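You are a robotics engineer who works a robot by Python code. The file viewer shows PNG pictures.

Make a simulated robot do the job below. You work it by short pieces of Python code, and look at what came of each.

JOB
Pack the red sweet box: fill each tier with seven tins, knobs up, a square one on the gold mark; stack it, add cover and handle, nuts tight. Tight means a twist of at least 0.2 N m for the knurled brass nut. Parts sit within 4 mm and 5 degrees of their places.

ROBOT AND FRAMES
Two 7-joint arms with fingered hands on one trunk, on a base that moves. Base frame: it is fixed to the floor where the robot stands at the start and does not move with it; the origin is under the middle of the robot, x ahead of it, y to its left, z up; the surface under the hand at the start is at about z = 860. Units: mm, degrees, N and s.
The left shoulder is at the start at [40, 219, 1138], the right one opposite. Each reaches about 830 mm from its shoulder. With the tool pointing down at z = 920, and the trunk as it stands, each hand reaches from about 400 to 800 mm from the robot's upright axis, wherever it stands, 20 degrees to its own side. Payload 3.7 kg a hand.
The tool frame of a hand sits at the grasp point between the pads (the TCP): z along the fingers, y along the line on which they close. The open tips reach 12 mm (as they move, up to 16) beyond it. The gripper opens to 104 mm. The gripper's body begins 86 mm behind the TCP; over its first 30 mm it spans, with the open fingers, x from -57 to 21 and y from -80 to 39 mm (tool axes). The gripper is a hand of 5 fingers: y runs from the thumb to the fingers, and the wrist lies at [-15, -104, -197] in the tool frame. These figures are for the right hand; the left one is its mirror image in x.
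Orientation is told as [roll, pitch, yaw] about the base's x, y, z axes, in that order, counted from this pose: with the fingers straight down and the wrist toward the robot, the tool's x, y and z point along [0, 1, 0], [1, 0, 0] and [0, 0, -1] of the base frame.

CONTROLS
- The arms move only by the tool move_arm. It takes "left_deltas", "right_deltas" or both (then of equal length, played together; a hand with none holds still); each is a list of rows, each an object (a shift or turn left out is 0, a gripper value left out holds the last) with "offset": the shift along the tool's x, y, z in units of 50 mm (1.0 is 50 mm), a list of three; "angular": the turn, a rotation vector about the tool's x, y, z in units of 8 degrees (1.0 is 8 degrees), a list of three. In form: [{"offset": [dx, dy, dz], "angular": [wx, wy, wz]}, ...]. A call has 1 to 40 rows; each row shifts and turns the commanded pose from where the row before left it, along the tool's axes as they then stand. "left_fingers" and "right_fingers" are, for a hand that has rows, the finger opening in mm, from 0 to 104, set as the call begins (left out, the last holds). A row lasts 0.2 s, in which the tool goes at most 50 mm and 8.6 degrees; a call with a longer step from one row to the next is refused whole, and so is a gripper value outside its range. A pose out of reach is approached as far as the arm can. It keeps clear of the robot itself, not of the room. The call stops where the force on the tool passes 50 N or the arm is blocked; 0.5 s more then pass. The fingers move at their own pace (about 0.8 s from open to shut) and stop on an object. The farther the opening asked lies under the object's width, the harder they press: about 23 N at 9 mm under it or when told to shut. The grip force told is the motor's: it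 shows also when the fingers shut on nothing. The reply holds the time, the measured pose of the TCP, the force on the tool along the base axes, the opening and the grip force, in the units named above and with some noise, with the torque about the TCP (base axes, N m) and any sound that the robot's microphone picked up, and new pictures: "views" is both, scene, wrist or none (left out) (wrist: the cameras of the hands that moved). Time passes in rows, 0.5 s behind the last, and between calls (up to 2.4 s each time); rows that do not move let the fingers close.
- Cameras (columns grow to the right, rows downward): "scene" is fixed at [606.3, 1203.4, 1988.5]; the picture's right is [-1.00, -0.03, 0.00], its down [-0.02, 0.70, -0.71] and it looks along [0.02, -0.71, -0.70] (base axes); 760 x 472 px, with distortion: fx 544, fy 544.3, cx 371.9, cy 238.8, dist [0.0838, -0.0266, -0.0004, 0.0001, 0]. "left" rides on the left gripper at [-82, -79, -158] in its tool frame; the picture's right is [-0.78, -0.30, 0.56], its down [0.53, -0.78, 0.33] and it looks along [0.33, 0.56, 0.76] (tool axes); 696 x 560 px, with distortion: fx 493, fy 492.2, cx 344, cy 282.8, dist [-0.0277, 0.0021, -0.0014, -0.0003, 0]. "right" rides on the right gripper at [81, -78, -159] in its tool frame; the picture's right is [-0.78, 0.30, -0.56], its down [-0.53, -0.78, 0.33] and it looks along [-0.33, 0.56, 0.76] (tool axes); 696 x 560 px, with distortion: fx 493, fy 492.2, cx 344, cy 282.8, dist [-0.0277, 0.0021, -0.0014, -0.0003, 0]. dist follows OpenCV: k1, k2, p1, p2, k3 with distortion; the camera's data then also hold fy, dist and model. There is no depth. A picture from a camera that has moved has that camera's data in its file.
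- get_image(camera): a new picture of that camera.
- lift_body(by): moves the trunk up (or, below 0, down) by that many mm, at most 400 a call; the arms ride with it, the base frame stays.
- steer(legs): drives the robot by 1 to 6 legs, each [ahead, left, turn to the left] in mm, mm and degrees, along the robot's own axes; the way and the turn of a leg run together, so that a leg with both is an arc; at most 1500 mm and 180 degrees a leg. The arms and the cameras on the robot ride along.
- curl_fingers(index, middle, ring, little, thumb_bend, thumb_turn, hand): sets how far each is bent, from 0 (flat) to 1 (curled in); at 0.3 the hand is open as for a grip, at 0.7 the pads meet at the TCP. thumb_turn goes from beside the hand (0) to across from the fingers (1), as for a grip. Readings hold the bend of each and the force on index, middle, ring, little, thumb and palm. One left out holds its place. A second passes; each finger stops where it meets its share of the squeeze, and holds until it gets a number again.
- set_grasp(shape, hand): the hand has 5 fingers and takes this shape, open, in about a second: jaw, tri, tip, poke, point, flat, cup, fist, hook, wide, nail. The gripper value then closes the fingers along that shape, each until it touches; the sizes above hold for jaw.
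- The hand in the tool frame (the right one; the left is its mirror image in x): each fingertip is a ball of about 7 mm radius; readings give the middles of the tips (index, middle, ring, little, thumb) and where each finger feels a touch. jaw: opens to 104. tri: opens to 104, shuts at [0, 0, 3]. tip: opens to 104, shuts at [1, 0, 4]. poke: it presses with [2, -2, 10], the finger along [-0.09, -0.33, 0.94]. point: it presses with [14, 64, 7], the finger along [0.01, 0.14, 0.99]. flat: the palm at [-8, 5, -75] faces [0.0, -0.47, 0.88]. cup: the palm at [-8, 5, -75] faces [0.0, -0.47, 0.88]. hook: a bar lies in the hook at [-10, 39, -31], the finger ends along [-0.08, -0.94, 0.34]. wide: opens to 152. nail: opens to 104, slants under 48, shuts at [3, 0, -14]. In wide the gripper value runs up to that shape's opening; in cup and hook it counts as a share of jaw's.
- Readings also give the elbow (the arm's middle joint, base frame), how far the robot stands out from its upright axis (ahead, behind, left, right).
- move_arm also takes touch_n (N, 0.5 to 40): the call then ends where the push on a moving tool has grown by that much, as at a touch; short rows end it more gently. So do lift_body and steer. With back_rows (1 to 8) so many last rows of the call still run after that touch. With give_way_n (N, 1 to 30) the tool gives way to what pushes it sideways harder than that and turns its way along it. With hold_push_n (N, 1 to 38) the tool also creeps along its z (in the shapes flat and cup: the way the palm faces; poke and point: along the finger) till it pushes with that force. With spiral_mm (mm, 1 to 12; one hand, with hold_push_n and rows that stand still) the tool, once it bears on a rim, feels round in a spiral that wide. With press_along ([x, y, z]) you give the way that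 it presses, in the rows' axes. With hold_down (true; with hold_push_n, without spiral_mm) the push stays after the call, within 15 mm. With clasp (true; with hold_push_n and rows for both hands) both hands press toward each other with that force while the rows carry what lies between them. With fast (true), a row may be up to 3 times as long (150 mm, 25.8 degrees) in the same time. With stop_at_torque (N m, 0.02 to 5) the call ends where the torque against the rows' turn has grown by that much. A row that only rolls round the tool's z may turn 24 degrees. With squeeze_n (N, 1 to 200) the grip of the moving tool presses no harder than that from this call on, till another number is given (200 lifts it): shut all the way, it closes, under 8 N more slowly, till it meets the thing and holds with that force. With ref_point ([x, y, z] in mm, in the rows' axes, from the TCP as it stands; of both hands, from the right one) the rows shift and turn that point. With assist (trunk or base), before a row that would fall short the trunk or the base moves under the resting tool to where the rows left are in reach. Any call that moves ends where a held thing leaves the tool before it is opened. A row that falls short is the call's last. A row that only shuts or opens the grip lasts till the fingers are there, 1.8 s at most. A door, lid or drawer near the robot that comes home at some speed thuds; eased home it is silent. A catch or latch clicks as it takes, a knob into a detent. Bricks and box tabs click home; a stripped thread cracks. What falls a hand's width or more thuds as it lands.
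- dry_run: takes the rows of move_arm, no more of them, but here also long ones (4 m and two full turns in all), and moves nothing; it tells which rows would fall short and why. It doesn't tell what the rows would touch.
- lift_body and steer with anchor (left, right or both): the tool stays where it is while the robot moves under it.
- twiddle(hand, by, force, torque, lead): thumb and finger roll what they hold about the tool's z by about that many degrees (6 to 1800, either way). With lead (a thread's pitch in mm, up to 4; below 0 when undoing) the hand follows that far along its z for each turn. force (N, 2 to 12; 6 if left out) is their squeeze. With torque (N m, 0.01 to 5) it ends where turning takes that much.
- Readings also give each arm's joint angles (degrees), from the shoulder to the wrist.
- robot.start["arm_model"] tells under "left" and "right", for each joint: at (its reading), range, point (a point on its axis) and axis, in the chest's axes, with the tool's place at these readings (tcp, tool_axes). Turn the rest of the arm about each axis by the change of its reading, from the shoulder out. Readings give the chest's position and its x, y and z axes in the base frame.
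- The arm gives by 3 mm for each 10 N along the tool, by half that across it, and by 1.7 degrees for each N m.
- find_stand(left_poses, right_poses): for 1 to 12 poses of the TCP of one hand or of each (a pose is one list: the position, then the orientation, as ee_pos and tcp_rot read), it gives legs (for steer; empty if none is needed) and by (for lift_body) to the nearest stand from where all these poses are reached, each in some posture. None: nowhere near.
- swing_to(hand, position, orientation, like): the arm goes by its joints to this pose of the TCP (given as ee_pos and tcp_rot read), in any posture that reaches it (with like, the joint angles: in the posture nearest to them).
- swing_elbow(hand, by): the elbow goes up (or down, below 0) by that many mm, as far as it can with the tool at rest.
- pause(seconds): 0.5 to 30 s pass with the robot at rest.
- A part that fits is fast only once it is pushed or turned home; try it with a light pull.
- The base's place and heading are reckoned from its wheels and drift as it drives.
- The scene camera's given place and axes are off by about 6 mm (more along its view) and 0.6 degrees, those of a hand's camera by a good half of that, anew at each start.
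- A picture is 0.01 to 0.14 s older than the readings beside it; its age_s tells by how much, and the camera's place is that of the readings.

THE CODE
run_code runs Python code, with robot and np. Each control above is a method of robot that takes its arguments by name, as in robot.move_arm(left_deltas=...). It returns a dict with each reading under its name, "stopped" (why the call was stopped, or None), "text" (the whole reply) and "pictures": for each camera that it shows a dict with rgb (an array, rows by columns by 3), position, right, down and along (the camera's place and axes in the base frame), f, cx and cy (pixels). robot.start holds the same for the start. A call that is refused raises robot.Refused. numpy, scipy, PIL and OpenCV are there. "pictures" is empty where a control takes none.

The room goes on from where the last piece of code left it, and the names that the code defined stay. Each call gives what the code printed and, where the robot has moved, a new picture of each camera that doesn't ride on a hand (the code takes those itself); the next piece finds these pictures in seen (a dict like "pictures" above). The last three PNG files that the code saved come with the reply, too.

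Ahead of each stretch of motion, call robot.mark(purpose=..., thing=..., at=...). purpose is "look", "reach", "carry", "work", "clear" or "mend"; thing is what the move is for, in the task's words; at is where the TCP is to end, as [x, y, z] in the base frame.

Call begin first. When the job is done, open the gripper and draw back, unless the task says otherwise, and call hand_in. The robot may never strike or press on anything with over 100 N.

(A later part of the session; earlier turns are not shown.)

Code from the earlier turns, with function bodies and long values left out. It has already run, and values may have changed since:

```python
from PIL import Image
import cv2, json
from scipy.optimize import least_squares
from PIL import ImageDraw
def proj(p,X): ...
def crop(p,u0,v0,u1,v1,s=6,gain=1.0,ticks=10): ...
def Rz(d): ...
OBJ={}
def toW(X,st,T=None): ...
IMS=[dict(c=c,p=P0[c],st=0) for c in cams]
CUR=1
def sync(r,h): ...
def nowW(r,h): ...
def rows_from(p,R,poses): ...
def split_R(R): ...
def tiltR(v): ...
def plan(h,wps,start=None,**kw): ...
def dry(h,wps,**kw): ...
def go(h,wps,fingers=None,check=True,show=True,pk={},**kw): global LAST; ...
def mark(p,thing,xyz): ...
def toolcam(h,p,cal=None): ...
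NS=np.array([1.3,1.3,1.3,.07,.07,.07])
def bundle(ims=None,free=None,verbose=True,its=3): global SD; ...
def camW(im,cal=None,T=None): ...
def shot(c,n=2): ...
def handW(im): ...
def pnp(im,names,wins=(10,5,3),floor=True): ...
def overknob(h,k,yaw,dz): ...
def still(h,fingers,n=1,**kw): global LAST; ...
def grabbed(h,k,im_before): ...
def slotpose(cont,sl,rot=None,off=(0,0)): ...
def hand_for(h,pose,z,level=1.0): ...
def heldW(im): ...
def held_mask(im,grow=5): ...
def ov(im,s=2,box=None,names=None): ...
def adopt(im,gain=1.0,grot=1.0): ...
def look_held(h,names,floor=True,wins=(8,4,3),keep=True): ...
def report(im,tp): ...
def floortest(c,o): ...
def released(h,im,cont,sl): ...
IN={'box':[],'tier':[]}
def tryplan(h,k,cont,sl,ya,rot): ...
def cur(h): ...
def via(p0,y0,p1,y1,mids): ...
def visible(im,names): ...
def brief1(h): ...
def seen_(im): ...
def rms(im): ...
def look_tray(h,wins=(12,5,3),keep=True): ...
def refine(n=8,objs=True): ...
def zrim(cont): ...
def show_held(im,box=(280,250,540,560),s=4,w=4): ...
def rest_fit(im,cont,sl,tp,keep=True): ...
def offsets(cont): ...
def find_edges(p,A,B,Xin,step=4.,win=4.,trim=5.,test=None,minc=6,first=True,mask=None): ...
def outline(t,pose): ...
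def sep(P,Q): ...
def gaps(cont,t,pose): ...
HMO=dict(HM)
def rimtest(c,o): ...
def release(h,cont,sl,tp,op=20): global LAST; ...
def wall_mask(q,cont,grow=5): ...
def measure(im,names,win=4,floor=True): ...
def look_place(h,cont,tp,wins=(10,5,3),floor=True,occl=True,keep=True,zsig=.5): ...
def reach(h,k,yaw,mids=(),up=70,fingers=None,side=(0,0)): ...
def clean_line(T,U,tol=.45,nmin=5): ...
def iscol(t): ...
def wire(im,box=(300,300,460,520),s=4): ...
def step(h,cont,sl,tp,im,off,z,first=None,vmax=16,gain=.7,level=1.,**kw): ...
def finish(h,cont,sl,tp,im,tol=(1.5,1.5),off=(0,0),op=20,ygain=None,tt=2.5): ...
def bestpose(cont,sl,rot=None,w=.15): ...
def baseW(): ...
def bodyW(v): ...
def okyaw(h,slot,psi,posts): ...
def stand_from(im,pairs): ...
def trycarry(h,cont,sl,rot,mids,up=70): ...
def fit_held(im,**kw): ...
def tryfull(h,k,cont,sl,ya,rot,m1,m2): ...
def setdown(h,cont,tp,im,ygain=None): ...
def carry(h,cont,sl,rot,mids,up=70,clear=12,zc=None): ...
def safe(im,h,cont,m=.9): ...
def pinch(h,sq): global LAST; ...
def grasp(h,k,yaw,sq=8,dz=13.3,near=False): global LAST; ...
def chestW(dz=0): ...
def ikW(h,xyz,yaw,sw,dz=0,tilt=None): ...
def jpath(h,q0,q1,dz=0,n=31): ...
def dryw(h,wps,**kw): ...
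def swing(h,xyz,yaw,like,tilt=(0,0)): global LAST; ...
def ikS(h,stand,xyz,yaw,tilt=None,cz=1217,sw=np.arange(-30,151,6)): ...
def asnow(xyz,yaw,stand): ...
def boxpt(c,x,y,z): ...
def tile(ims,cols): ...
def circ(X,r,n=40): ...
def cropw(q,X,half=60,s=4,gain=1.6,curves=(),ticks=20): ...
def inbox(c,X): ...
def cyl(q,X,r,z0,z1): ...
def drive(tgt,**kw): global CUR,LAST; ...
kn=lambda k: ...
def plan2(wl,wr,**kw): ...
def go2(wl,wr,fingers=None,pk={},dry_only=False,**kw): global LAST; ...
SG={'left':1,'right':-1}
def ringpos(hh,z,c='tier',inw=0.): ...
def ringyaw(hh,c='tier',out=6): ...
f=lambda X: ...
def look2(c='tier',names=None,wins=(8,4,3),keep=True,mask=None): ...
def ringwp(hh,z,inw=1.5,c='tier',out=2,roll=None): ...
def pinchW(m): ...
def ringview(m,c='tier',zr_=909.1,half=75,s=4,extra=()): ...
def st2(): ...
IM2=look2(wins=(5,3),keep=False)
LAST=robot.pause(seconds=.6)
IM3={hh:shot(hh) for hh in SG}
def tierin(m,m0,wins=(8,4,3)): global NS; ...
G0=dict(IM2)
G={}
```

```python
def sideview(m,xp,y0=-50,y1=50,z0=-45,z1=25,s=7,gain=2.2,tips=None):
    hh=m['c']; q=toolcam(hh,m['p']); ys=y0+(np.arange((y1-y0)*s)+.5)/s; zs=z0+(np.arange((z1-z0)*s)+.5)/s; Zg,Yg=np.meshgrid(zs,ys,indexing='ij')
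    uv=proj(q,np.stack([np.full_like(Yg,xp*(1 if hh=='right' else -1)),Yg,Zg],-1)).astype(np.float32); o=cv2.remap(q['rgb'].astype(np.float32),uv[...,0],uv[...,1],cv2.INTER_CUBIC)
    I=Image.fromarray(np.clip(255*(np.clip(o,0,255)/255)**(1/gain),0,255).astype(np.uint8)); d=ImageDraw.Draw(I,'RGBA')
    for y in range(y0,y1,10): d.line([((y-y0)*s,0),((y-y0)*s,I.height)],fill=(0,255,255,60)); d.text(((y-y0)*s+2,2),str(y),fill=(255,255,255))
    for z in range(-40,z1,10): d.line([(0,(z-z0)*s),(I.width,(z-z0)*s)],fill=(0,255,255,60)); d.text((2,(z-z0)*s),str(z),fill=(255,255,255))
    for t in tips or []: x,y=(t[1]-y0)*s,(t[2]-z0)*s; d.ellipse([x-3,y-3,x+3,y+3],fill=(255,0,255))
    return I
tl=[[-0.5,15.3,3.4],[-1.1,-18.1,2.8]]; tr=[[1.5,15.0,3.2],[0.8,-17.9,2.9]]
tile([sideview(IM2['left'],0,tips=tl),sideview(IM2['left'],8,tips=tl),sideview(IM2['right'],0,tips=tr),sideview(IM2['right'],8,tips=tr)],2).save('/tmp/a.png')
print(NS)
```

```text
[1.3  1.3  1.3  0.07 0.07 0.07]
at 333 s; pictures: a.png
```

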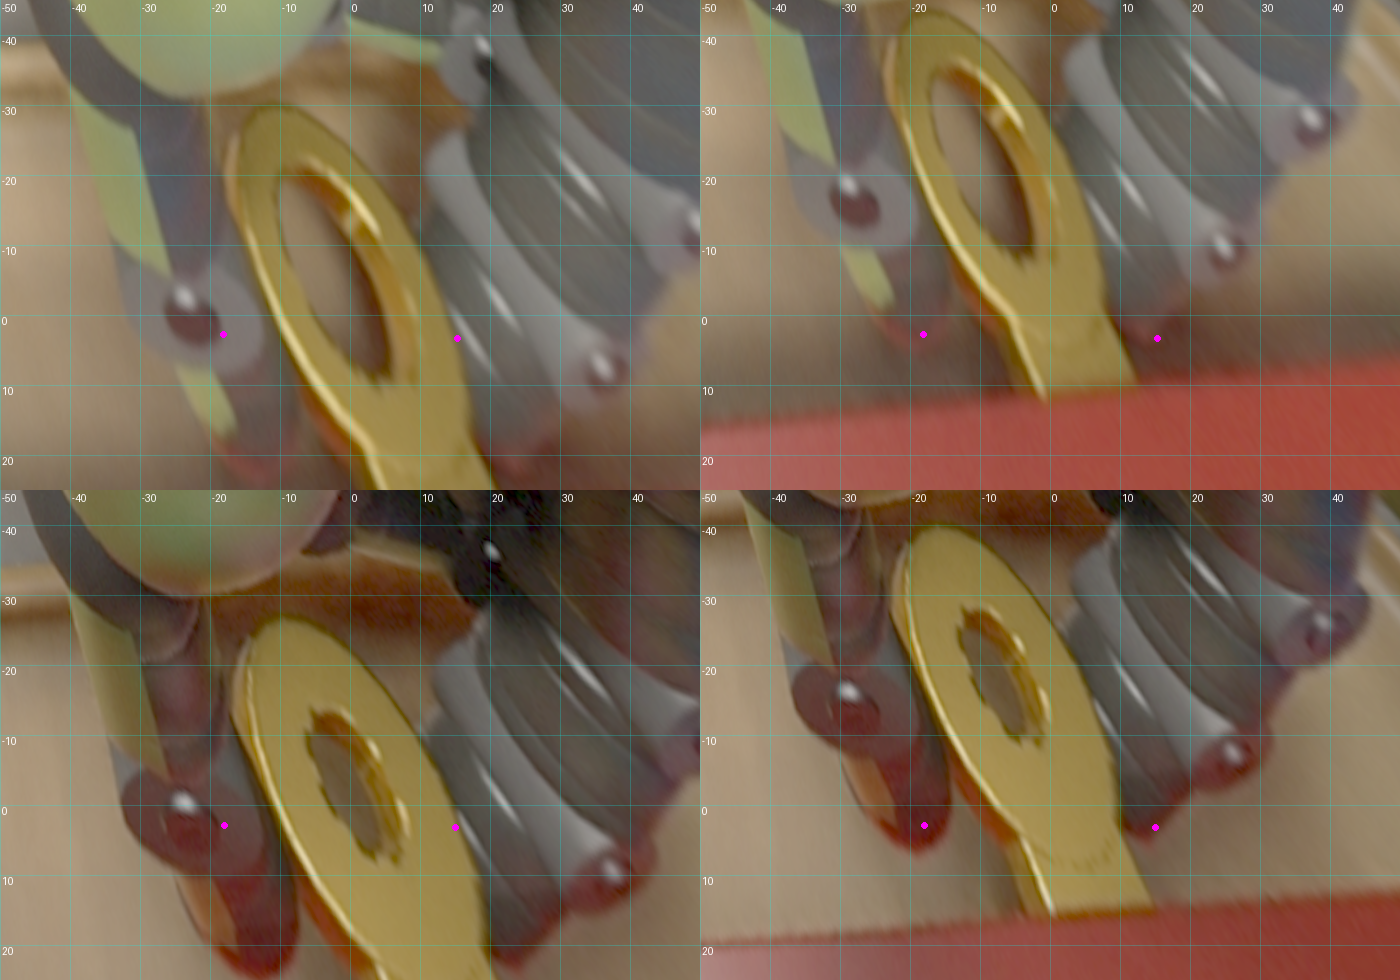

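```python
mark('mend','upper tier',ringpos('left',897))
LAST=robot.move_arm(left_deltas=[{}],left_fingers=34); st2()
LAST=robot.lift_body(by=-13,touch_n=7); st2()
for hh in SG: sync(LAST,hh)
def relook(c='tier'):
    "the tier may have shifted: refit it (with its tins) against both hand cameras"
    out={}
    for hh in SG:
        m=shot(hh); m['mask']=HMO[hh]; pnp(m,[c]+IN[c],wins=(12,6,3),floor=False); out[hh]=m
    return out
IM2=relook()
for hh in SG: print(hh,seen_(IM2[hh]),rms(IM2[hh]),IM2[hh]['n'].round(2),inbox('tier',pinchW(IM2[hh])).round(1),[np.round(v,1) for v in split_R(handW(IM2[hh])[1])], toW(LAST[hh+'_ee_pos'],CUR).round(1))
tile([ringview(IM2[hh]) for hh in('left','right')],2).save('/tmp/a.png'); tile([ov(IM2[hh],s=1) for hh in('left','right')],2).save('/tmp/b.png')
```

```text
t 334.0 stopped None []
  left F [-0.2, -0.77, -0.14] M [0.0, -0.02, -0.04] op 32.5 grip 0.0 ff [0.1, 0.0, 0.0, 0.1, 0.0, 0.0] tips [0.2, 23.6, 4.4] [-0.1, -25.7, 3.2] touch None
  right F [0.46, 1.65, -1.02] M [0.0, -0.01, 0.01] op 13.4 grip 6.4 ff [2.7, 0.1, 0.0, 0.1, 0.8, 0.0] tips [0.8, 9.2, 3.0] [0.6, -11.4, 0.8] touch [[-1.1, 7.7, 9.4], None, None, None, [-3.7, -11.5, 9.2]]
t 335.2 stopped the force on the tool changed by as much as was asked; the commanded pose is now the measured one []
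  left F [-0.1, -0.5, 0.4] M [0.01, -0.02, 0.01] op 32.5 grip 0.0 ff [0.0, 0.1, 0.0, 0.1, 0.0, 0.1] tips [0.2, 23.6, 4.4] [-0.1, -25.7, 3.2] touch None
  right F [-1.0, -0.2, 2.9] M [0.02, 0.0, -0.03] op 12.2 grip 9.9 ff [6.9, 0.0, 0.0, 0.0, 7.1, 0.0] tips [2.1, 8.1, 2.7] [1.4, -11.0, 1.7] touch [[-0.8, 8.6, 10.2], None, None, None, [-3.1, -11.3, 9.2]]
left {'tier_L1': 3, 'tier_P': 1, 'tier_Sq': 2, 'tier_S1': 1, 'tier_S2': 1, 'tier_L2': 3, 'tier': 2} 0.88 [-6.55  1.65  0.84 -0.03  0.07 -0.06] [  1.5 125.7 907.3] [np.float64(-5.2), array([-18. ,  -0.2,  -0. ])] [803.1 620.6 911.4]
right {'tier_L1': 1, 'tier_P': 4, 'tier_Sq': 3, 'tier_S2': 3, 'tier_L2': 3, 'tier_M': 2, 'tier': 3} 0.98 [-4.48 -3.85 -0.93 -0.03  0.06 -0.05] [   2.1 -114.8  914.9] [np.float64(-1.3), array([18.4, -0.2,  0. ])] [790.  379.7 917.7]
at 335 s; pictures: scene, a.png, b.png
```

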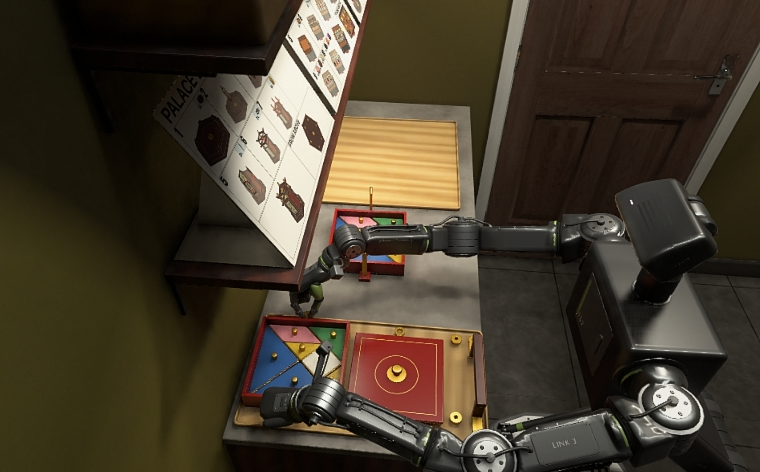

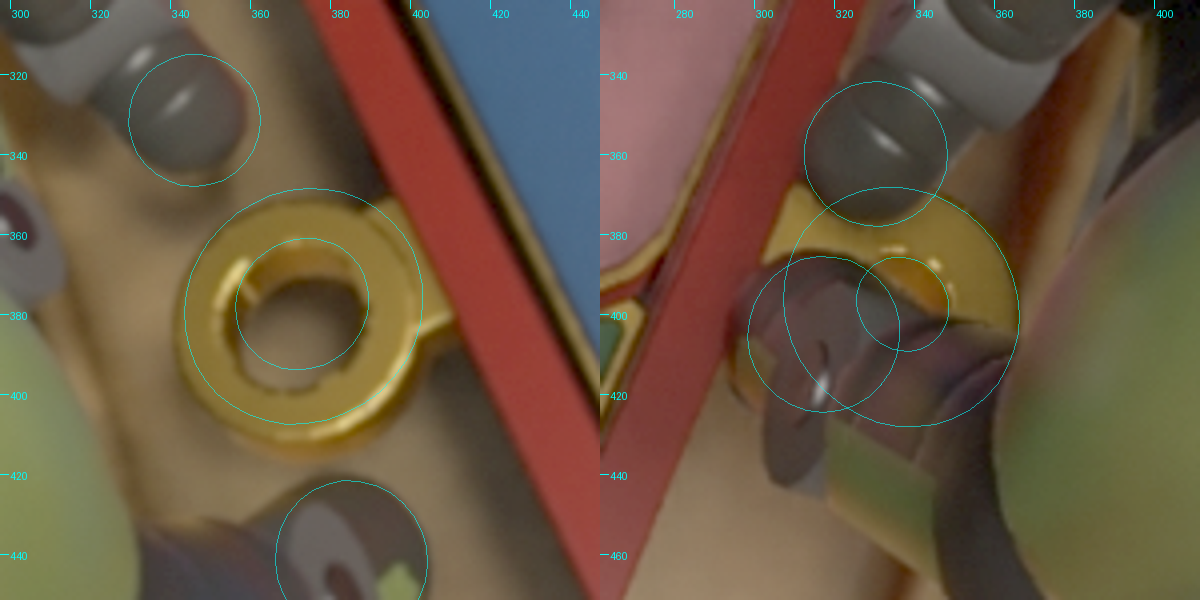

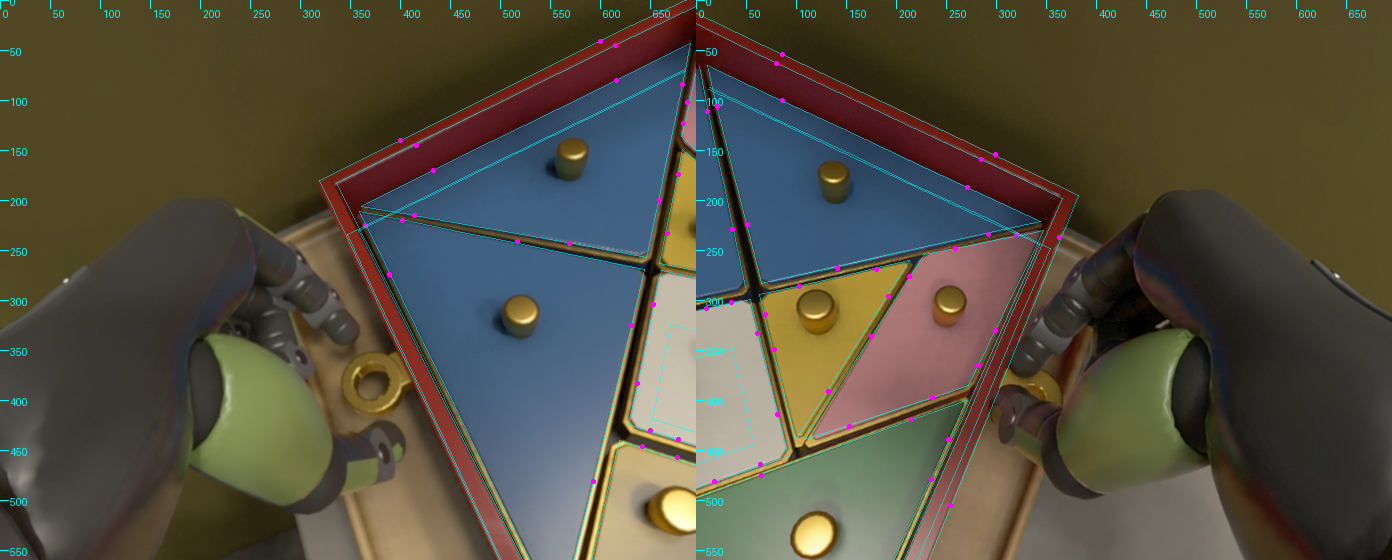

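```python
p0,y0,t0=cur('right'); go('right',[(p0+[0,-3,1],y0,t0)],fingers=34,show=False,pk=dict(ease=False)); st2()
IMS_OLD=list(IMS); POSE_OLD={k:OBJ[k]['pose'].copy() for k in OBJ}
def moveobj(c,pose):
    "set a tier's pose, its tins riding along"
    b=OBJ[c]['pose'].copy(); dR=Rz(pose[2]-b[2])[:2,:2]
    for k in IN[c]:
        o=OBJ[k]['pose']; OBJ[k]['pose']=np.r_[pose[:2]+dR@(o[:2]-b[:2]),o[2]+pose[2]-b[2]]; OBJ[k]['p0']=OBJ[k]['pose'].copy()
    OBJ[c]['pose']=np.array(pose,float); OBJ[c]['p0']=np.array(pose,float)
for m in IMS:
    for k in [k for k in m.get('m',{}) if k.startswith('tier')]: m['m'].pop(k)
IMS[:]=[m for m in IMS if m.get('m')]
moveobj('tier',OBJ['tier']['pose']+[-2.5,-6,0])
def refit(ims,c='tier',wins=(8,4,3),tins=True):
    for w in wins:
        for m in ims: measure(m,[c]+IN[c],win=w,floor=False)
        bundle(ims,free=lambda b:b[0]=='n' or (b[0]=='o' and (b[1]==c or (tins and b[1].startswith(c+'_')))),verbose=False)
IM2={hh:shot(hh,3) for hh in SG}
for hh in SG: IM2[hh]['mask']=HMO[hh]
refit(list(IM2.values())); print(OBJ['tier']['pose'].round(2),POSE_OLD['tier'].round(2)); offsets('tier')
for hh in SG: print(hh,seen_(IM2[hh]),rms(IM2[hh]),IM2[hh]['n'].round(2),inbox('tier',pinchW(IM2[hh])).round(1))
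tile([ringview(IM2[hh]) for hh in('left','right')],2).save('/tmp/a.png'); tile([ov(IM2[hh],s=1) for hh in('left','right')],2).save('/tmp/b.png')
```

```text
t 335.9 stopped None []
  left F [0.4, -0.3, 0.2] M [-0.02, 0.0, 0.0] op 32.5 grip 0.2 ff [0.0, 0.0, 0.0, 0.0, 0.1, 0.0] tips [0.2, 23.6, 4.4] [-0.1, -25.7, 3.2] touch None
  right F [0.4, -0.2, 0.7] M [-0.02, -0.01, -0.03] op 24.2 grip 0.0 ff [0.1, 0.1, 0.1, 0.0, 0.1, 0.0] tips [0.9, 19.8, 4.1] [0.3, -19.2, 2.5] touch None
[794.66 494.11  -2.64] [796.47 500.52  -3.02]
  tier_L1 [ 0.7 -0.6] -1.01
  tier_P [-0.3 -0.1] -0.84
  tier_M [-1.3  0.3] -0.04
  tier_Sq [-1.  -1.5] -0.25
  tier_S1 [0.9 2.4] -0.18
  tier_S2 [-1.2 -1.3] -0.2
  tier_L2 [ 0.4 -2.3] -0.05
left {'tier_L1': 3, 'tier_P': 1, 'tier_Sq': 2, 'tier_S1': 2, 'tier_S2': 1, 'tier_L2': 3, 'tier': 2} 0.58 [-0.48  0.07 -0.53 -0.04 -0.03 -0.04] [  2.1 125.8 907.7]
right {'tier_L1': 1, 'tier_P': 4, 'tier_M': 1, 'tier_Sq': 2, 'tier_S2': 3, 'tier_L2': 3, 'tier': 3} 0.38 [ 0.34  0.09  0.07 -0.01  0.01  0.06] [   2.3 -118.5  914.1]
at 336 s; pictures: scene, a.png, b.png
```

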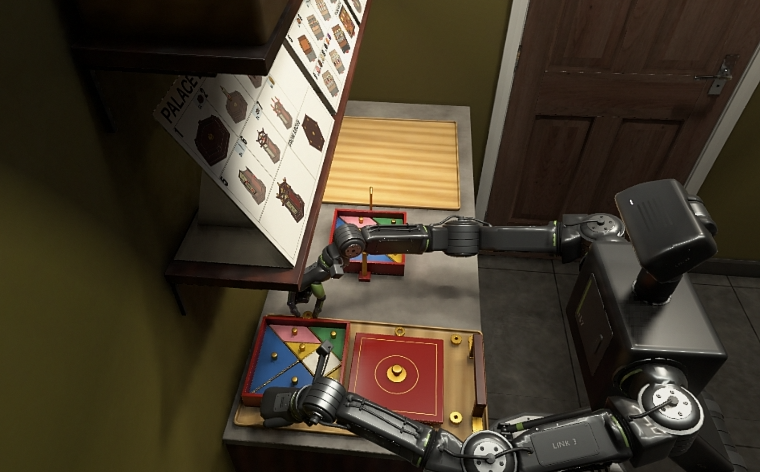

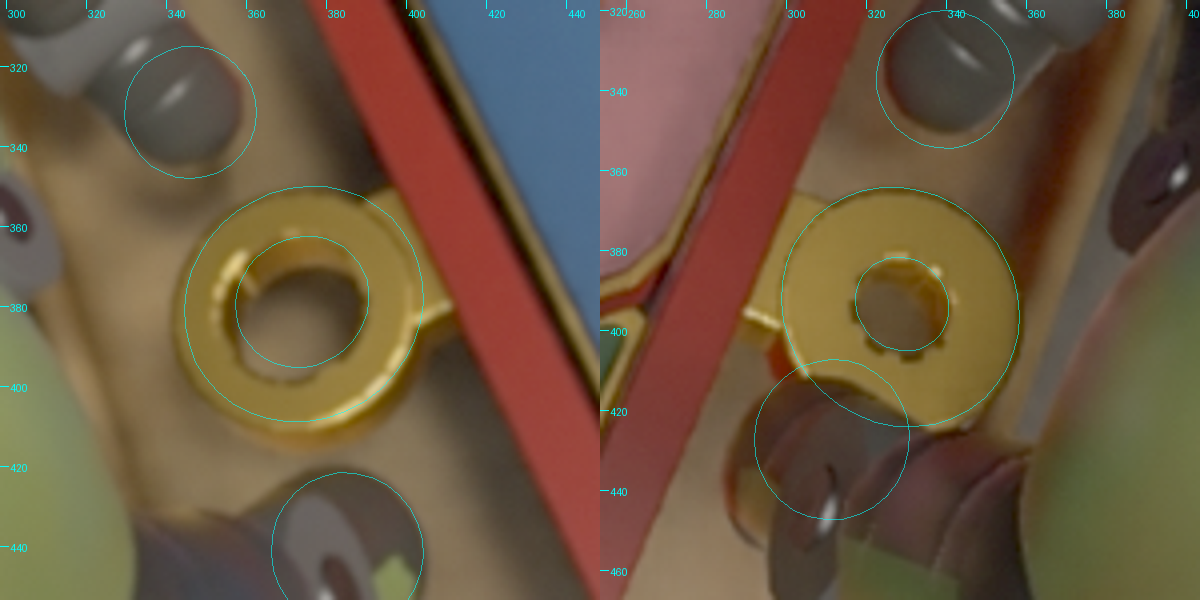

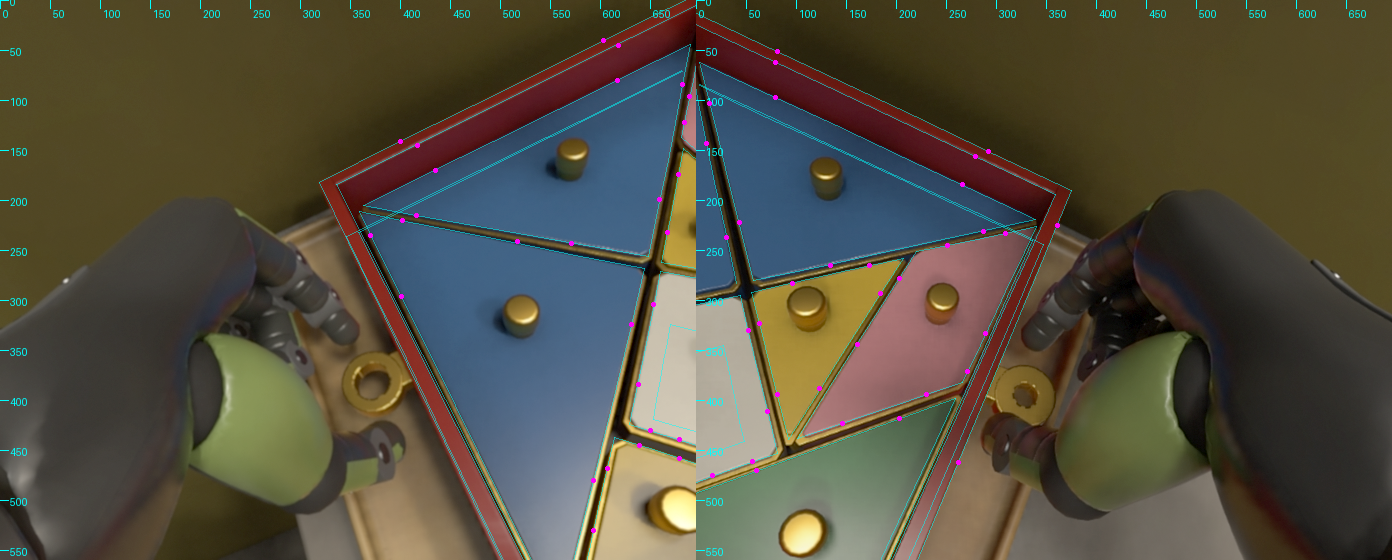

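```python
ROLL=21.
mark('mend','upper tier',ringpos('right',893))
for hh in SG: adopt(IM2[hh],gain=.7)
go2([ringwp('left',903,inw=0),ringwp('left',890,inw=2.3)],[ringwp('right',906,inw=1),ringwp('right',890,inw=2.3)],pk=dict(vmax=5,wmax=2,rad=4),fingers=38,touch_n=4); st2()
IM2=look2(wins=(6,3),keep=False)
for hh in SG: print(hh,seen_(IM2[hh]),rms(IM2[hh]),IM2[hh]['n'].round(2),inbox('tier',pinchW(IM2[hh])).round(1))
tile([ringview(IM2[hh]) for hh in('left','right')],2).save('/tmp/a.png')
```

```text
adopt [-0.5  0.2 -0.5] [ 0.03 -0.13 -0.01] vs reading [-1.6 -0.3 -1.9] n [-0.5  0.1 -0.5]
  adopt [ 1.4 -2.2 -1.4] [0.06 0.21 0.04] vs reading [-0.4 -1.7  0.2] n [0.3 0.1 0.1]
 t 337.9  F [0.0, -0.6, 0.5] op 34.4 ff [0.0, 0.0, 0.0, 0.0, 0.1, 0.1] q [81, 19, -70, 42, 78, -53, 22] el [420, 798, 1063] []
 t 337.9  F [-0.3, 0.4, -0.7] op 39.5 ff [0.0, 0.0, 0.0, 0.0, 0.0, 0.0] q [72, 13, -46, 46, 53, -62, 26] el [403, 215, 1021] []
t 337.9 stopped None []
  left F [0.0, -0.6, 0.5] M [-0.03, -0.01, -0.01] op 34.4 grip 0.1 ff [0.0, 0.0, 0.0, 0.0, 0.1, 0.1] tips [-0.8, 25.5, 4.7] [-0.1, -25.7, 3.2] touch None
  right F [-0.3, 0.4, -0.7] M [-0.03, 0.01, 0.01] op 39.5 grip 0.0 ff [0.0, 0.0, 0.0, 0.0, 0.0, 0.0] tips [-0.5, 26.2, 2.7] [0.2, -27.5, 3.6] touch None
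left {'tier_L1': 3, 'tier_P': 1, 'tier_Sq': 2, 'tier_S1': 2, 'tier_S2': 1, 'tier_L2': 3, 'tier': 3} 0.71 [ 0.05  0.26 -0.32 -0.05 -0.04 -0.06] [ -0.3 118.9 890.3]
right {'tier_L1': 1, 'tier_P': 3, 'tier_M': 1, 'tier_Sq': 2, 'tier_S2': 3, 'tier_L2': 3, 'tier': 2} 0.53 [ 1.17 -0.26  0.1   0.   -0.01  0.01] [  -0.5 -119.   890.5]
at 338 s; pictures: scene, a.png
```

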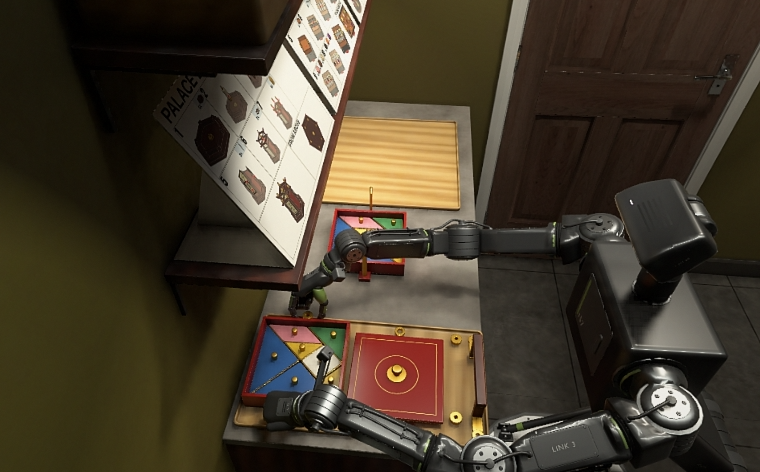

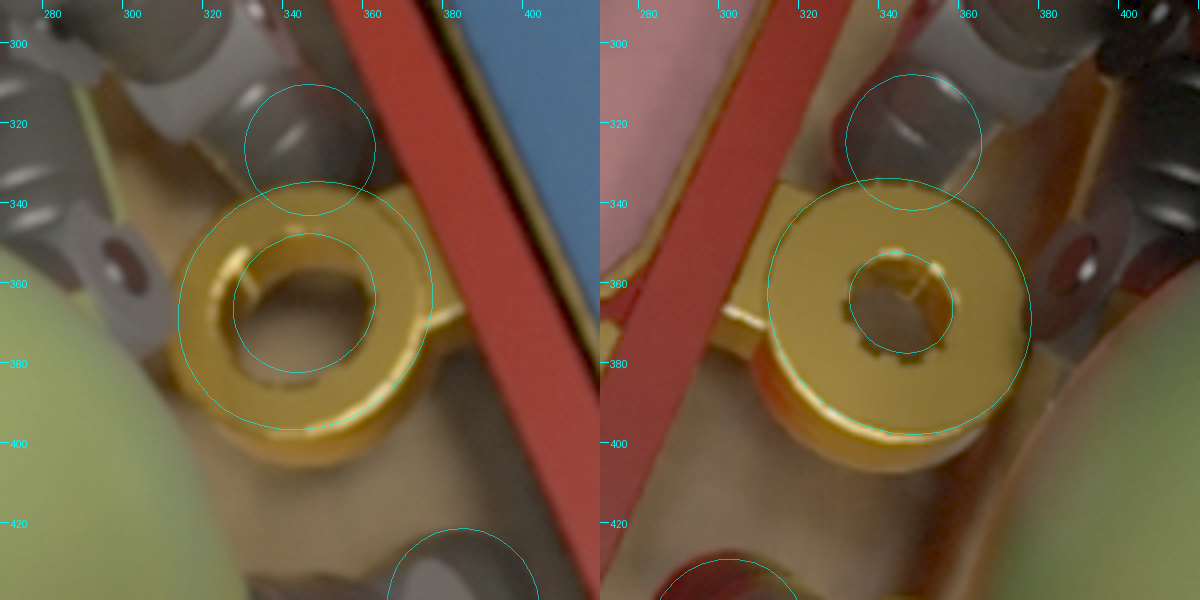

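```python
LAST=robot.move_arm(left_deltas=[{}]*3,right_deltas=[{}]*3,left_fingers=13,right_fingers=13,squeeze_n=200); st2()
IM2=look2(wins=(5,3),keep=False)
for hh in SG: print(hh,rms(IM2[hh]),IM2[hh]['n'].round(1),inbox('tier',pinchW(IM2[hh])).round(1))
tile([ringview(IM2[hh]) for hh in('left','right')],2).save('/tmp/a.png')
```

```text
t 340.4 stopped None []
  left F [-0.19, -0.29, 0.02] M [0.03, -0.02, -0.02] op 10.9 grip 0.9 ff [1.6, 0.1, 0.0, 0.0, 1.3, 0.0] tips [-0.9, 13.2, 3.9] [0.5, -14.5, 3.3] touch [[0.3, 13.6, -6.8], None, None, None, [-0.9, -11.7, -7.4]]
  right F [-0.37, -0.02, 0.02] M [0.01, 0.0, 0.02] op 13.6 grip 2.8 ff [2.2, 0.0, 0.0, 0.1, 2.5, 0.1] tips [1.7, 12.0, 3.8] [0.0, -15.3, 3.6] touch [[0.3, 12.5, -7.2], None, None, None, [1.2, -12.4, -7.7]]
left 0.72 [ 0.2  0.3 -0.3 -0.  -0.  -0.1] [ -0.6 118.3 889.9]
right 0.54 [ 1.1  0.  -0.3  0.  -0.   0. ] [  -0.6 -119.   891.2]
at 340 s; pictures: scene, a.png
```

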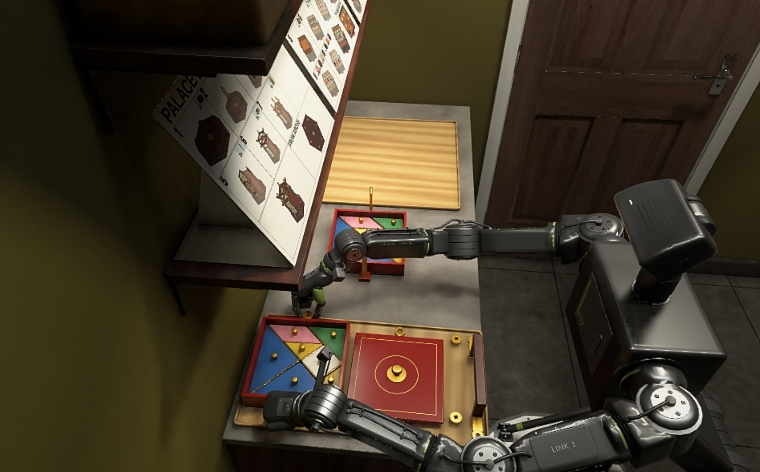

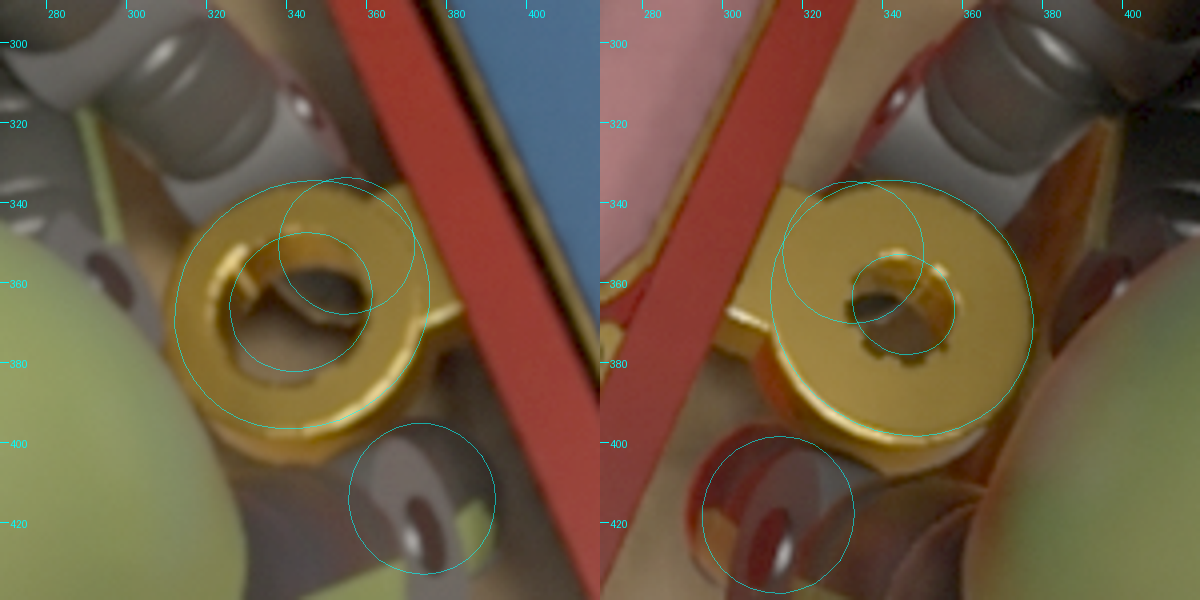

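```python
mark('carry','upper tier onto the lower tier',boxpt('box',0,-121.5,940))
G0=dict(IM2)
LAST=robot.lift_body(by=14); st2()
LAST=robot.pause(seconds=2); st2(); print(LAST['trunk travel left (down, up)'])
def tierin(m,m0,wins=(8,4,3)):
    "pose of the hand against the carried tier: refit as if the tier still stood on the tray"
    global NS
    f=dict(c=m['c'],p=dict(m0['p']),st=m0['st'],n=m0['n'].copy(),mask=HMO[m['c']]); f['p']['rgb']=m['p']['rgb']
    for k in list(f['p']):
        if k not in m['p']: f['p'].pop(k)
    ns=NS.copy(); NS=np.array([8,8,8,2,2,2.])
    try: pnp(f,['tier']+IN['tier'],wins=wins,floor=False)
    finally: NS=ns
    return f
print(G0['left'].keys(),G0['left']['p'].keys())
IM3={hh:shot(hh) for hh in SG}; G={}
for hh in SG:
    G[hh]=tierin(IM3[hh],G0[hh]); print(hh,seen_(G[hh]),rms(G[hh]),inbox('tier',pinchW(G[hh])).round(1),[np.round(v,1) for v in split_R(handW(G[hh])[1])], toW(LAST[hh+'_ee_pos'],CUR).round(1))
tile([ringview(G[hh]) for hh in('left','right')],2).save('/tmp/a.png')
```

```text
t 341.3 stopped None []
  left F [1.4, -2.5, 0.4] M [-0.02, -0.01, 0.02] op 12.1 grip 1.0 ff [3.1, 0.1, 0.1, 0.0, 2.2, 0.0] tips [0.3, 14.3, 5.4] [-0.1, -16.9, 3.1] touch [[2.5, 10.8, 4.2], None, None, None, [2.0, -10.8, 2.3]]
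  right F [0.0, 3.0, -3.8] M [0.02, -0.01, 0.05] op 14.1 grip 4.3 ff [3.7, 0.0, 0.0, 0.1, 3.4, 0.1] tips [0.6, 12.9, 4.2] [0.9, -15.7, 4.0] touch [[0.5, 13.5, -5.5], None, None, None, [1.2, -11.5, -6.1]]
t 343.3 stopped None []
  left F [0.71, -2.6, 0.62] M [-0.03, 0.01, 0.02] op 12.2 grip 0.3 ff [3.2, 0.0, 0.0, 0.1, 2.1, 0.1] tips [0.3, 14.3, 5.4] [-1.8, -17.2, 3.9] touch [[2.5, 10.6, 4.4], None, None, None, [1.4, -10.6, 3.8]]
  right F [0.11, 2.42, -4.39] M [0.0, -0.01, 0.04] op 14.2 grip 3.1 ff [3.5, 0.0, 0.0, 0.0, 2.8, 0.1] tips [1.0, 14.0, 4.3] [0.0, -16.3, 3.1] touch [[0.6, 12.7, -3.8], None, None, None, [0.4, -12.0, -3.8]]
[-354.0, 117.0]
dict_keys(['c', 'p', 'st', 'tcp', 'mask', 'm', 'n', 'r']) dict_keys(['position', 'right', 'down', 'along', 'f', 'cx', 'cy', 'fy', 'dist', 'model', 'age_s', 'rgb', '_f'])
left {'tier_L1': 2, 'tier_P': 1, 'tier_Sq': 1, 'tier_S1': 2, 'tier_S2': 1, 'tier_L2': 1, 'tier': 1} 0.49 [ -1.6 116.6 890. ] [np.float64(-4.8), array([-19.3,  -0.3,   0. ])] [801.1 613.5 909.2]
right {'tier_L1': 1, 'tier_P': 3, 'tier_M': 1, 'tier_Sq': 2, 'tier_S2': 3, 'tier_L2': 3, 'tier': 3} 0.55 [  -0.5 -119.7  894.7] [np.float64(-0.8), array([23. , -0.2, -0. ])] [789.5 374.8 907.2]
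at 343 s; pictures: scene, a.png
```

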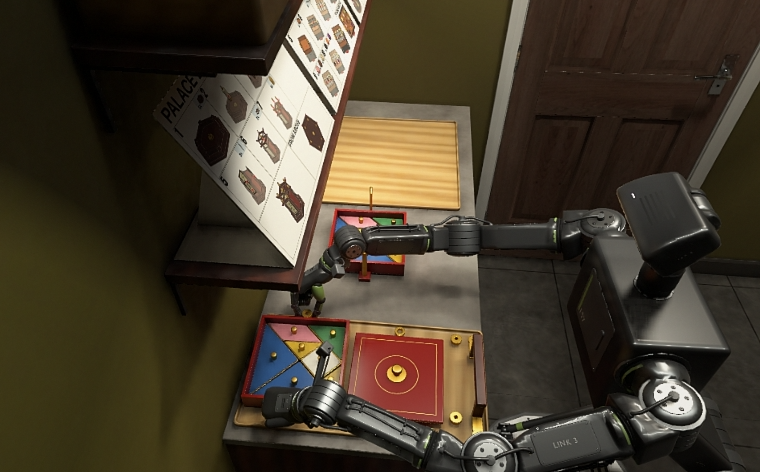

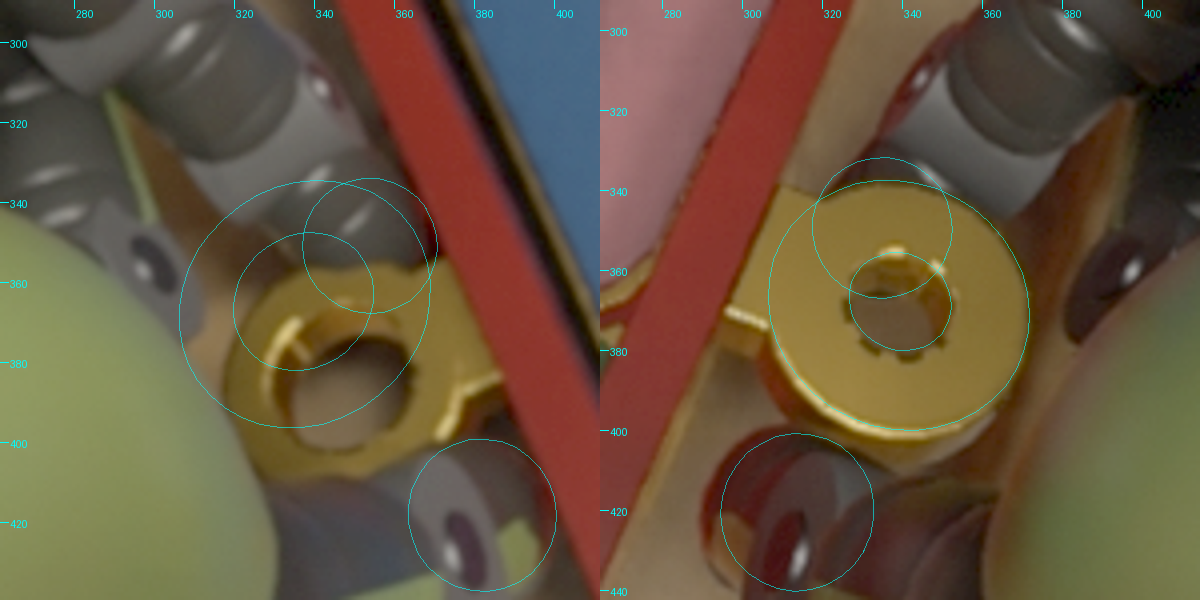

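```python
mark('mend','upper tier',ringpos('right',893))
LAST=robot.lift_body(by=-14,touch_n=12); st2(); print(LAST['chest position'])
for hh in SG: sync(LAST,hh)
IM2={hh:shot(hh,3) for hh in SG}
for hh in SG: IM2[hh]['mask']=HMO[hh]
refit(list(IM2.values()),tins=False); print(OBJ['tier']['pose'].round(2))
for hh in SG: print(hh,seen_(IM2[hh]),rms(IM2[hh]),IM2[hh]['n'].round(2),inbox('tier',pinchW(IM2[hh])).round(1))
tile([ringview(IM2[hh]) for hh in('left','right')],2).save('/tmp/a.png'); tile([ov(IM2[hh],s=1) for hh in('left','right')],2).save('/tmp/b.png')
```

```text
t 344.9 stopped None []
  left F [-1.0, 0.0, -0.6] M [0.01, 0.01, -0.02] op 12.2 grip 0.6 ff [1.0, 0.0, 0.0, 0.0, 0.9, 0.1] tips [0.4, 13.0, 3.3] [0.1, -16.7, 2.9] touch [[0.6, 13.0, -6.1], None, None, None, [-0.6, -12.1, -6.3]]
  right F [-0.4, 0.6, -0.9] M [-0.01, -0.02, 0.03] op 16.3 grip 7.8 ff [2.8, 0.0, 0.0, 0.1, 2.9, 0.0] tips [0.3, 11.9, 3.0] [-0.3, -14.8, 2.5] touch [[1.2, 12.1, -7.4], None, None, None, [1.1, -11.5, -7.0]]
[96.1, 498.3, 1105.5]
[794.76 494.77  -2.74]
left {'tier_L1': 3, 'tier_P': 1, 'tier_Sq': 2, 'tier_S1': 2, 'tier_S2': 1, 'tier_L2': 3, 'tier': 3} 0.57 [-0.56  0.11 -0.04 -0.05 -0.04 -0.07] [ -0.5 118.2 891.1]
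right {'tier_L1': 1, 'tier_P': 3, 'tier_M': 1, 'tier_Sq': 2, 'tier_S2': 3, 'tier_L2': 3, 'tier': 2} 0.53 [-0.54 -0.01 -0.55 -0.01  0.02  0.02] [  -0.3 -119.7  891.7]
at 345 s; pictures: scene, a.png, b.png
```

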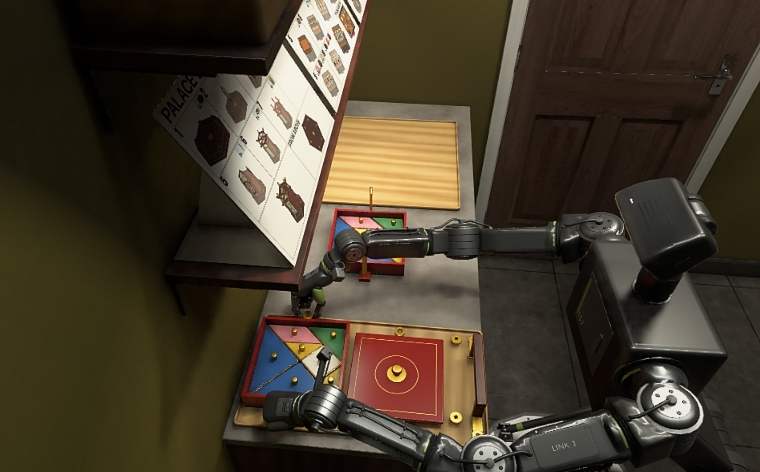

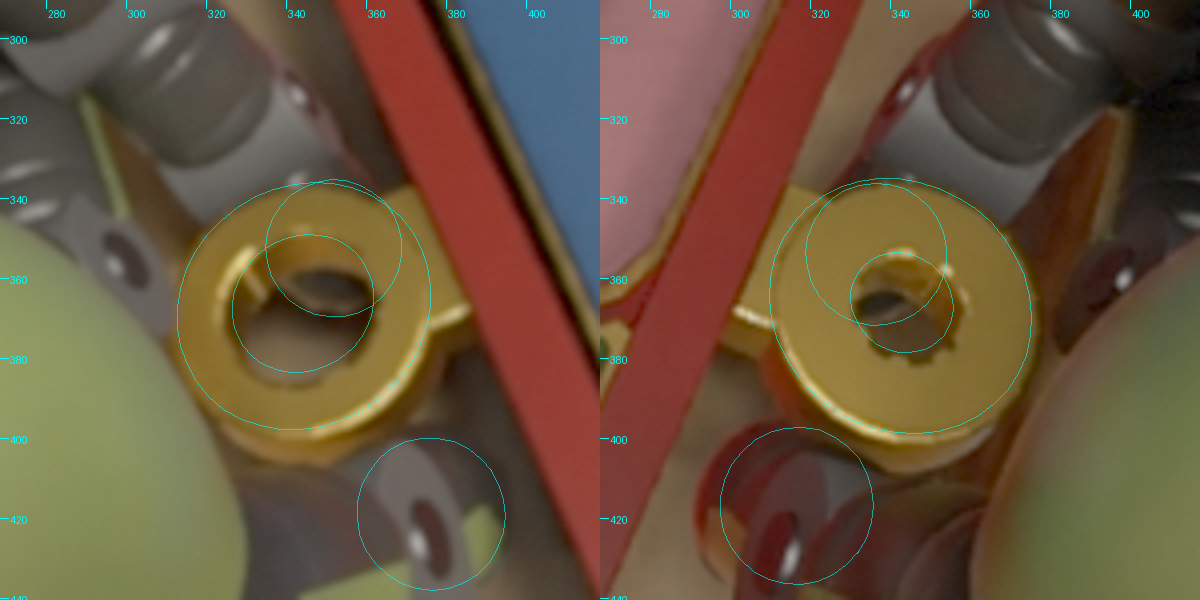

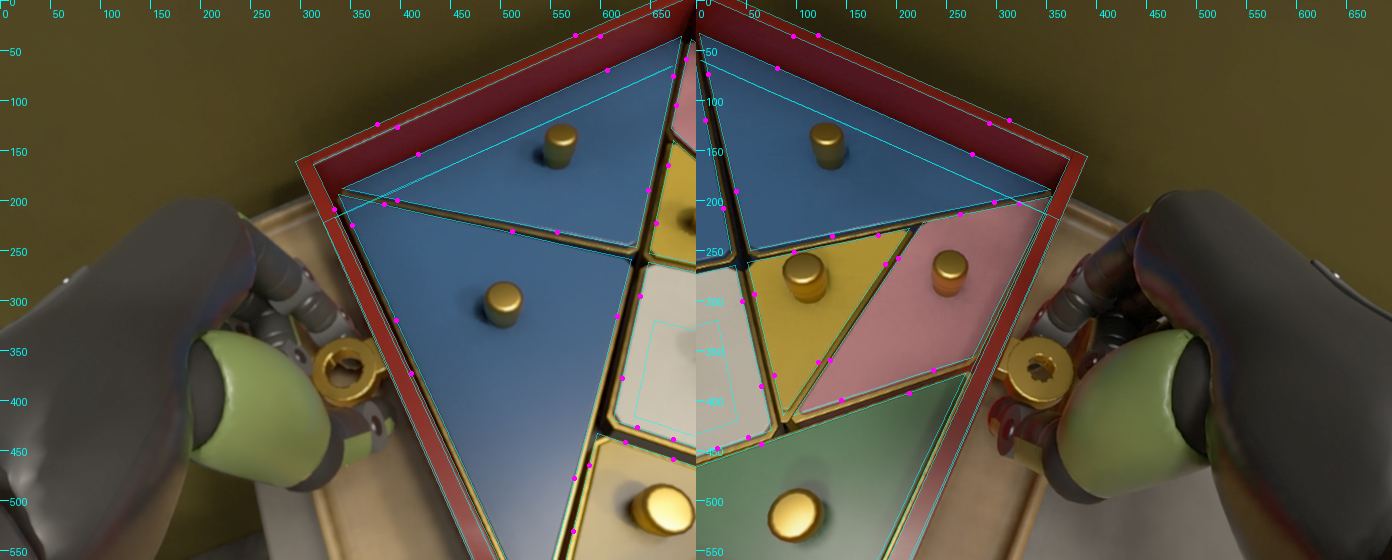

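```python
LAST=robot.move_arm(left_deltas=[{}]*6,right_deltas=[{}]*6,left_fingers=3,right_fingers=3,squeeze_n=16); st2()
LAST=robot.pause(seconds=1); st2()
IM2=look2(wins=(5,3),keep=False)
for hh in SG: print(hh,rms(IM2[hh]),IM2[hh]['n'].round(1),inbox('tier',pinchW(IM2[hh])).round(1))
tile([ringview(IM2[hh]) for hh in('left','right')],2).save('/tmp/a.png')
```

```text
t 346.4 stopped None []
  left F [-0.16, -0.19, -3.16] M [0.03, 0.0, 0.05] op 10.7 grip 16.3 ff [18.2, 0.0, 0.0, 0.0, 14.8, 0.0] tips [-0.7, 7.3, 2.1] [-1.2, -9.1, 2.5] touch [[-2.8, 11.3, -5.0], None, None, None, [0.5, -9.6, -8.8]]
  right F [0.02, -0.04, -3.9] M [0.07, 0.02, -0.01] op 7.9 grip 14.4 ff [5.5, 0.0, 0.0, 0.1, 1.1, 0.0] tips [2.0, 4.4, 2.7] [-1.1, -6.2, 0.4] touch [[5.0, 10.6, -14.9], None, None, None, [1.6, -9.5, -18.0]]
t 347.4 stopped None []
  left F [0.24, 2.01, -4.85] M [0.08, -0.02, 0.04] op 11.0 grip 15.7 ff [19.3, 0.1, 0.0, 0.0, 15.1, 0.0] tips [-0.7, 7.3, 2.1] [-1.2, -9.1, 2.5] touch [[-2.1, 10.1, -2.8], None, None, None, [0.3, -9.9, -8.4]]
  right F [-0.3, -2.13, -4.31] M [0.02, -0.03, -0.03] op 6.2 grip 9.4 ff [5.5, 0.0, 0.0, 0.0, 8.5, 0.0] tips [1.9, 5.4, 3.0] [-1.5, -5.7, 0.1] touch [[5.2, 11.3, -15.0], None, None, None, [1.9, -5.7, -8.9]]
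left 0.9 [-0.4 -1.9 -0.5 -0.   0.  -0. ] [  0.2 119.4 890.6]
right 1.47 [ 0. -0. -0. -0.  0. -0.] [   0.7 -119.6  890. ]
at 347 s; pictures: scene, a.png
```

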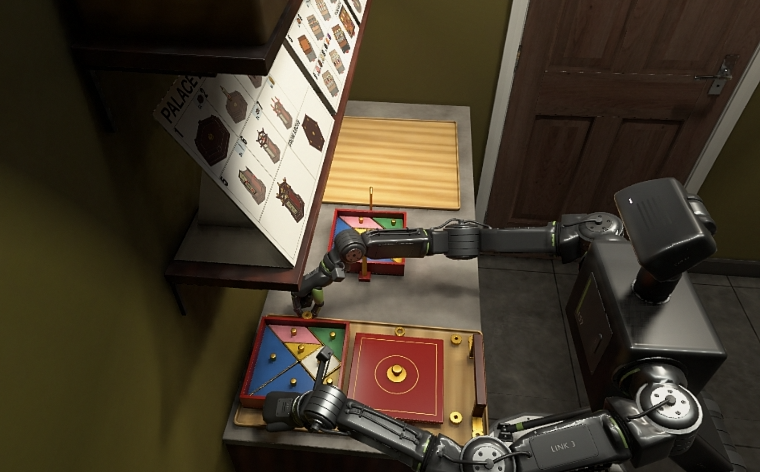

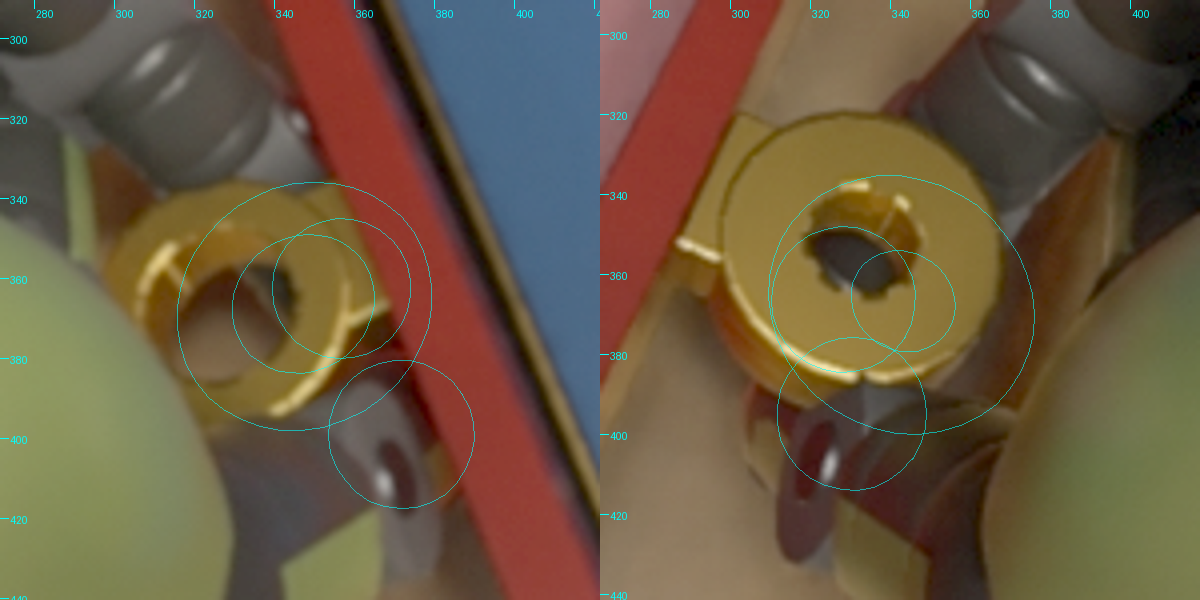

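```python
def tierin(m,m0,wins=(8,4,3),pairs=None):
    "pose of the hand against the carried tier: refit as if the tier still stood on the tray"
    global NS
    f=dict(c=m['c'],p={k:v for k,v in m0['p'].items() if k!='_f'},st=m0['st'],n=m0['n'].copy(),mask=HMO[m['c']]); f['p']['rgb']=m['p']['rgb']
    if pairs:
        def fr(n): f['n']=n; q=camW(f); return np.concatenate([proj(q,X)-u for X,u in pairs]+[(n-m0['n'])*[.03,.03,.03,.1,.1,.1]])
        s=least_squares(fr,f['n'].copy()); f['n']=s.x; print('  pairs res',abs(s.fun).max().round(1))
    ns=NS.copy(); NS=np.array([15,15,15,4,4,4.])
    try: pnp(f,['tier']+IN['tier'],wins=wins,floor=False)
    finally: NS=ns
    return f
IM3={hh:shot(hh,3) for hh in SG}
tile([crop(IM3[hh]['p'],0,0,696,560,1,1.5,ticks=50) for hh in('left','right')],2).save('/tmp/b.png')
G={}
for hh in SG:
    G[hh]=tierin(IM3[hh],G0[hh],wins=(25,14,8,4,3)); print(hh,seen_(G[hh]),rms(G[hh]),inbox('tier',pinchW(G[hh])).round(1),[np.round(v,1) for v in split_R(handW(G[hh])[1])], toW(LAST[hh+'_ee_pos'],CUR).round(1))
tile([ringview(G[hh]) for hh in('left','right')],2).save('/tmp/a.png'); tile([ov(G[hh],s=1) for hh in('left','right')],2).save('/tmp/c.png')
```

```text
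left {'tier_L1': 3, 'tier_P': 1, 'tier_Sq': 2, 'tier_S1': 2, 'tier_S2': 1, 'tier_L2': 3, 'tier': 3} 0.57 [ -1.5 113.3 886.6] [np.float64(-4.1), array([-19.4,  -0.4,   0. ])] [801.5 614.8 893.2]
right {'tier_L1': 1, 'tier_P': 3, 'tier_M': 1, 'tier_Sq': 1, 'tier_S2': 3, 'tier_L2': 3, 'tier': 3} 0.74 [   0.8 -125.3  881.6] [np.float64(-0.2), array([22.2, -0.8,  0. ])] [789.8 373.8 894. ]
at 347 s; pictures: b.png, a.png, c.png
```

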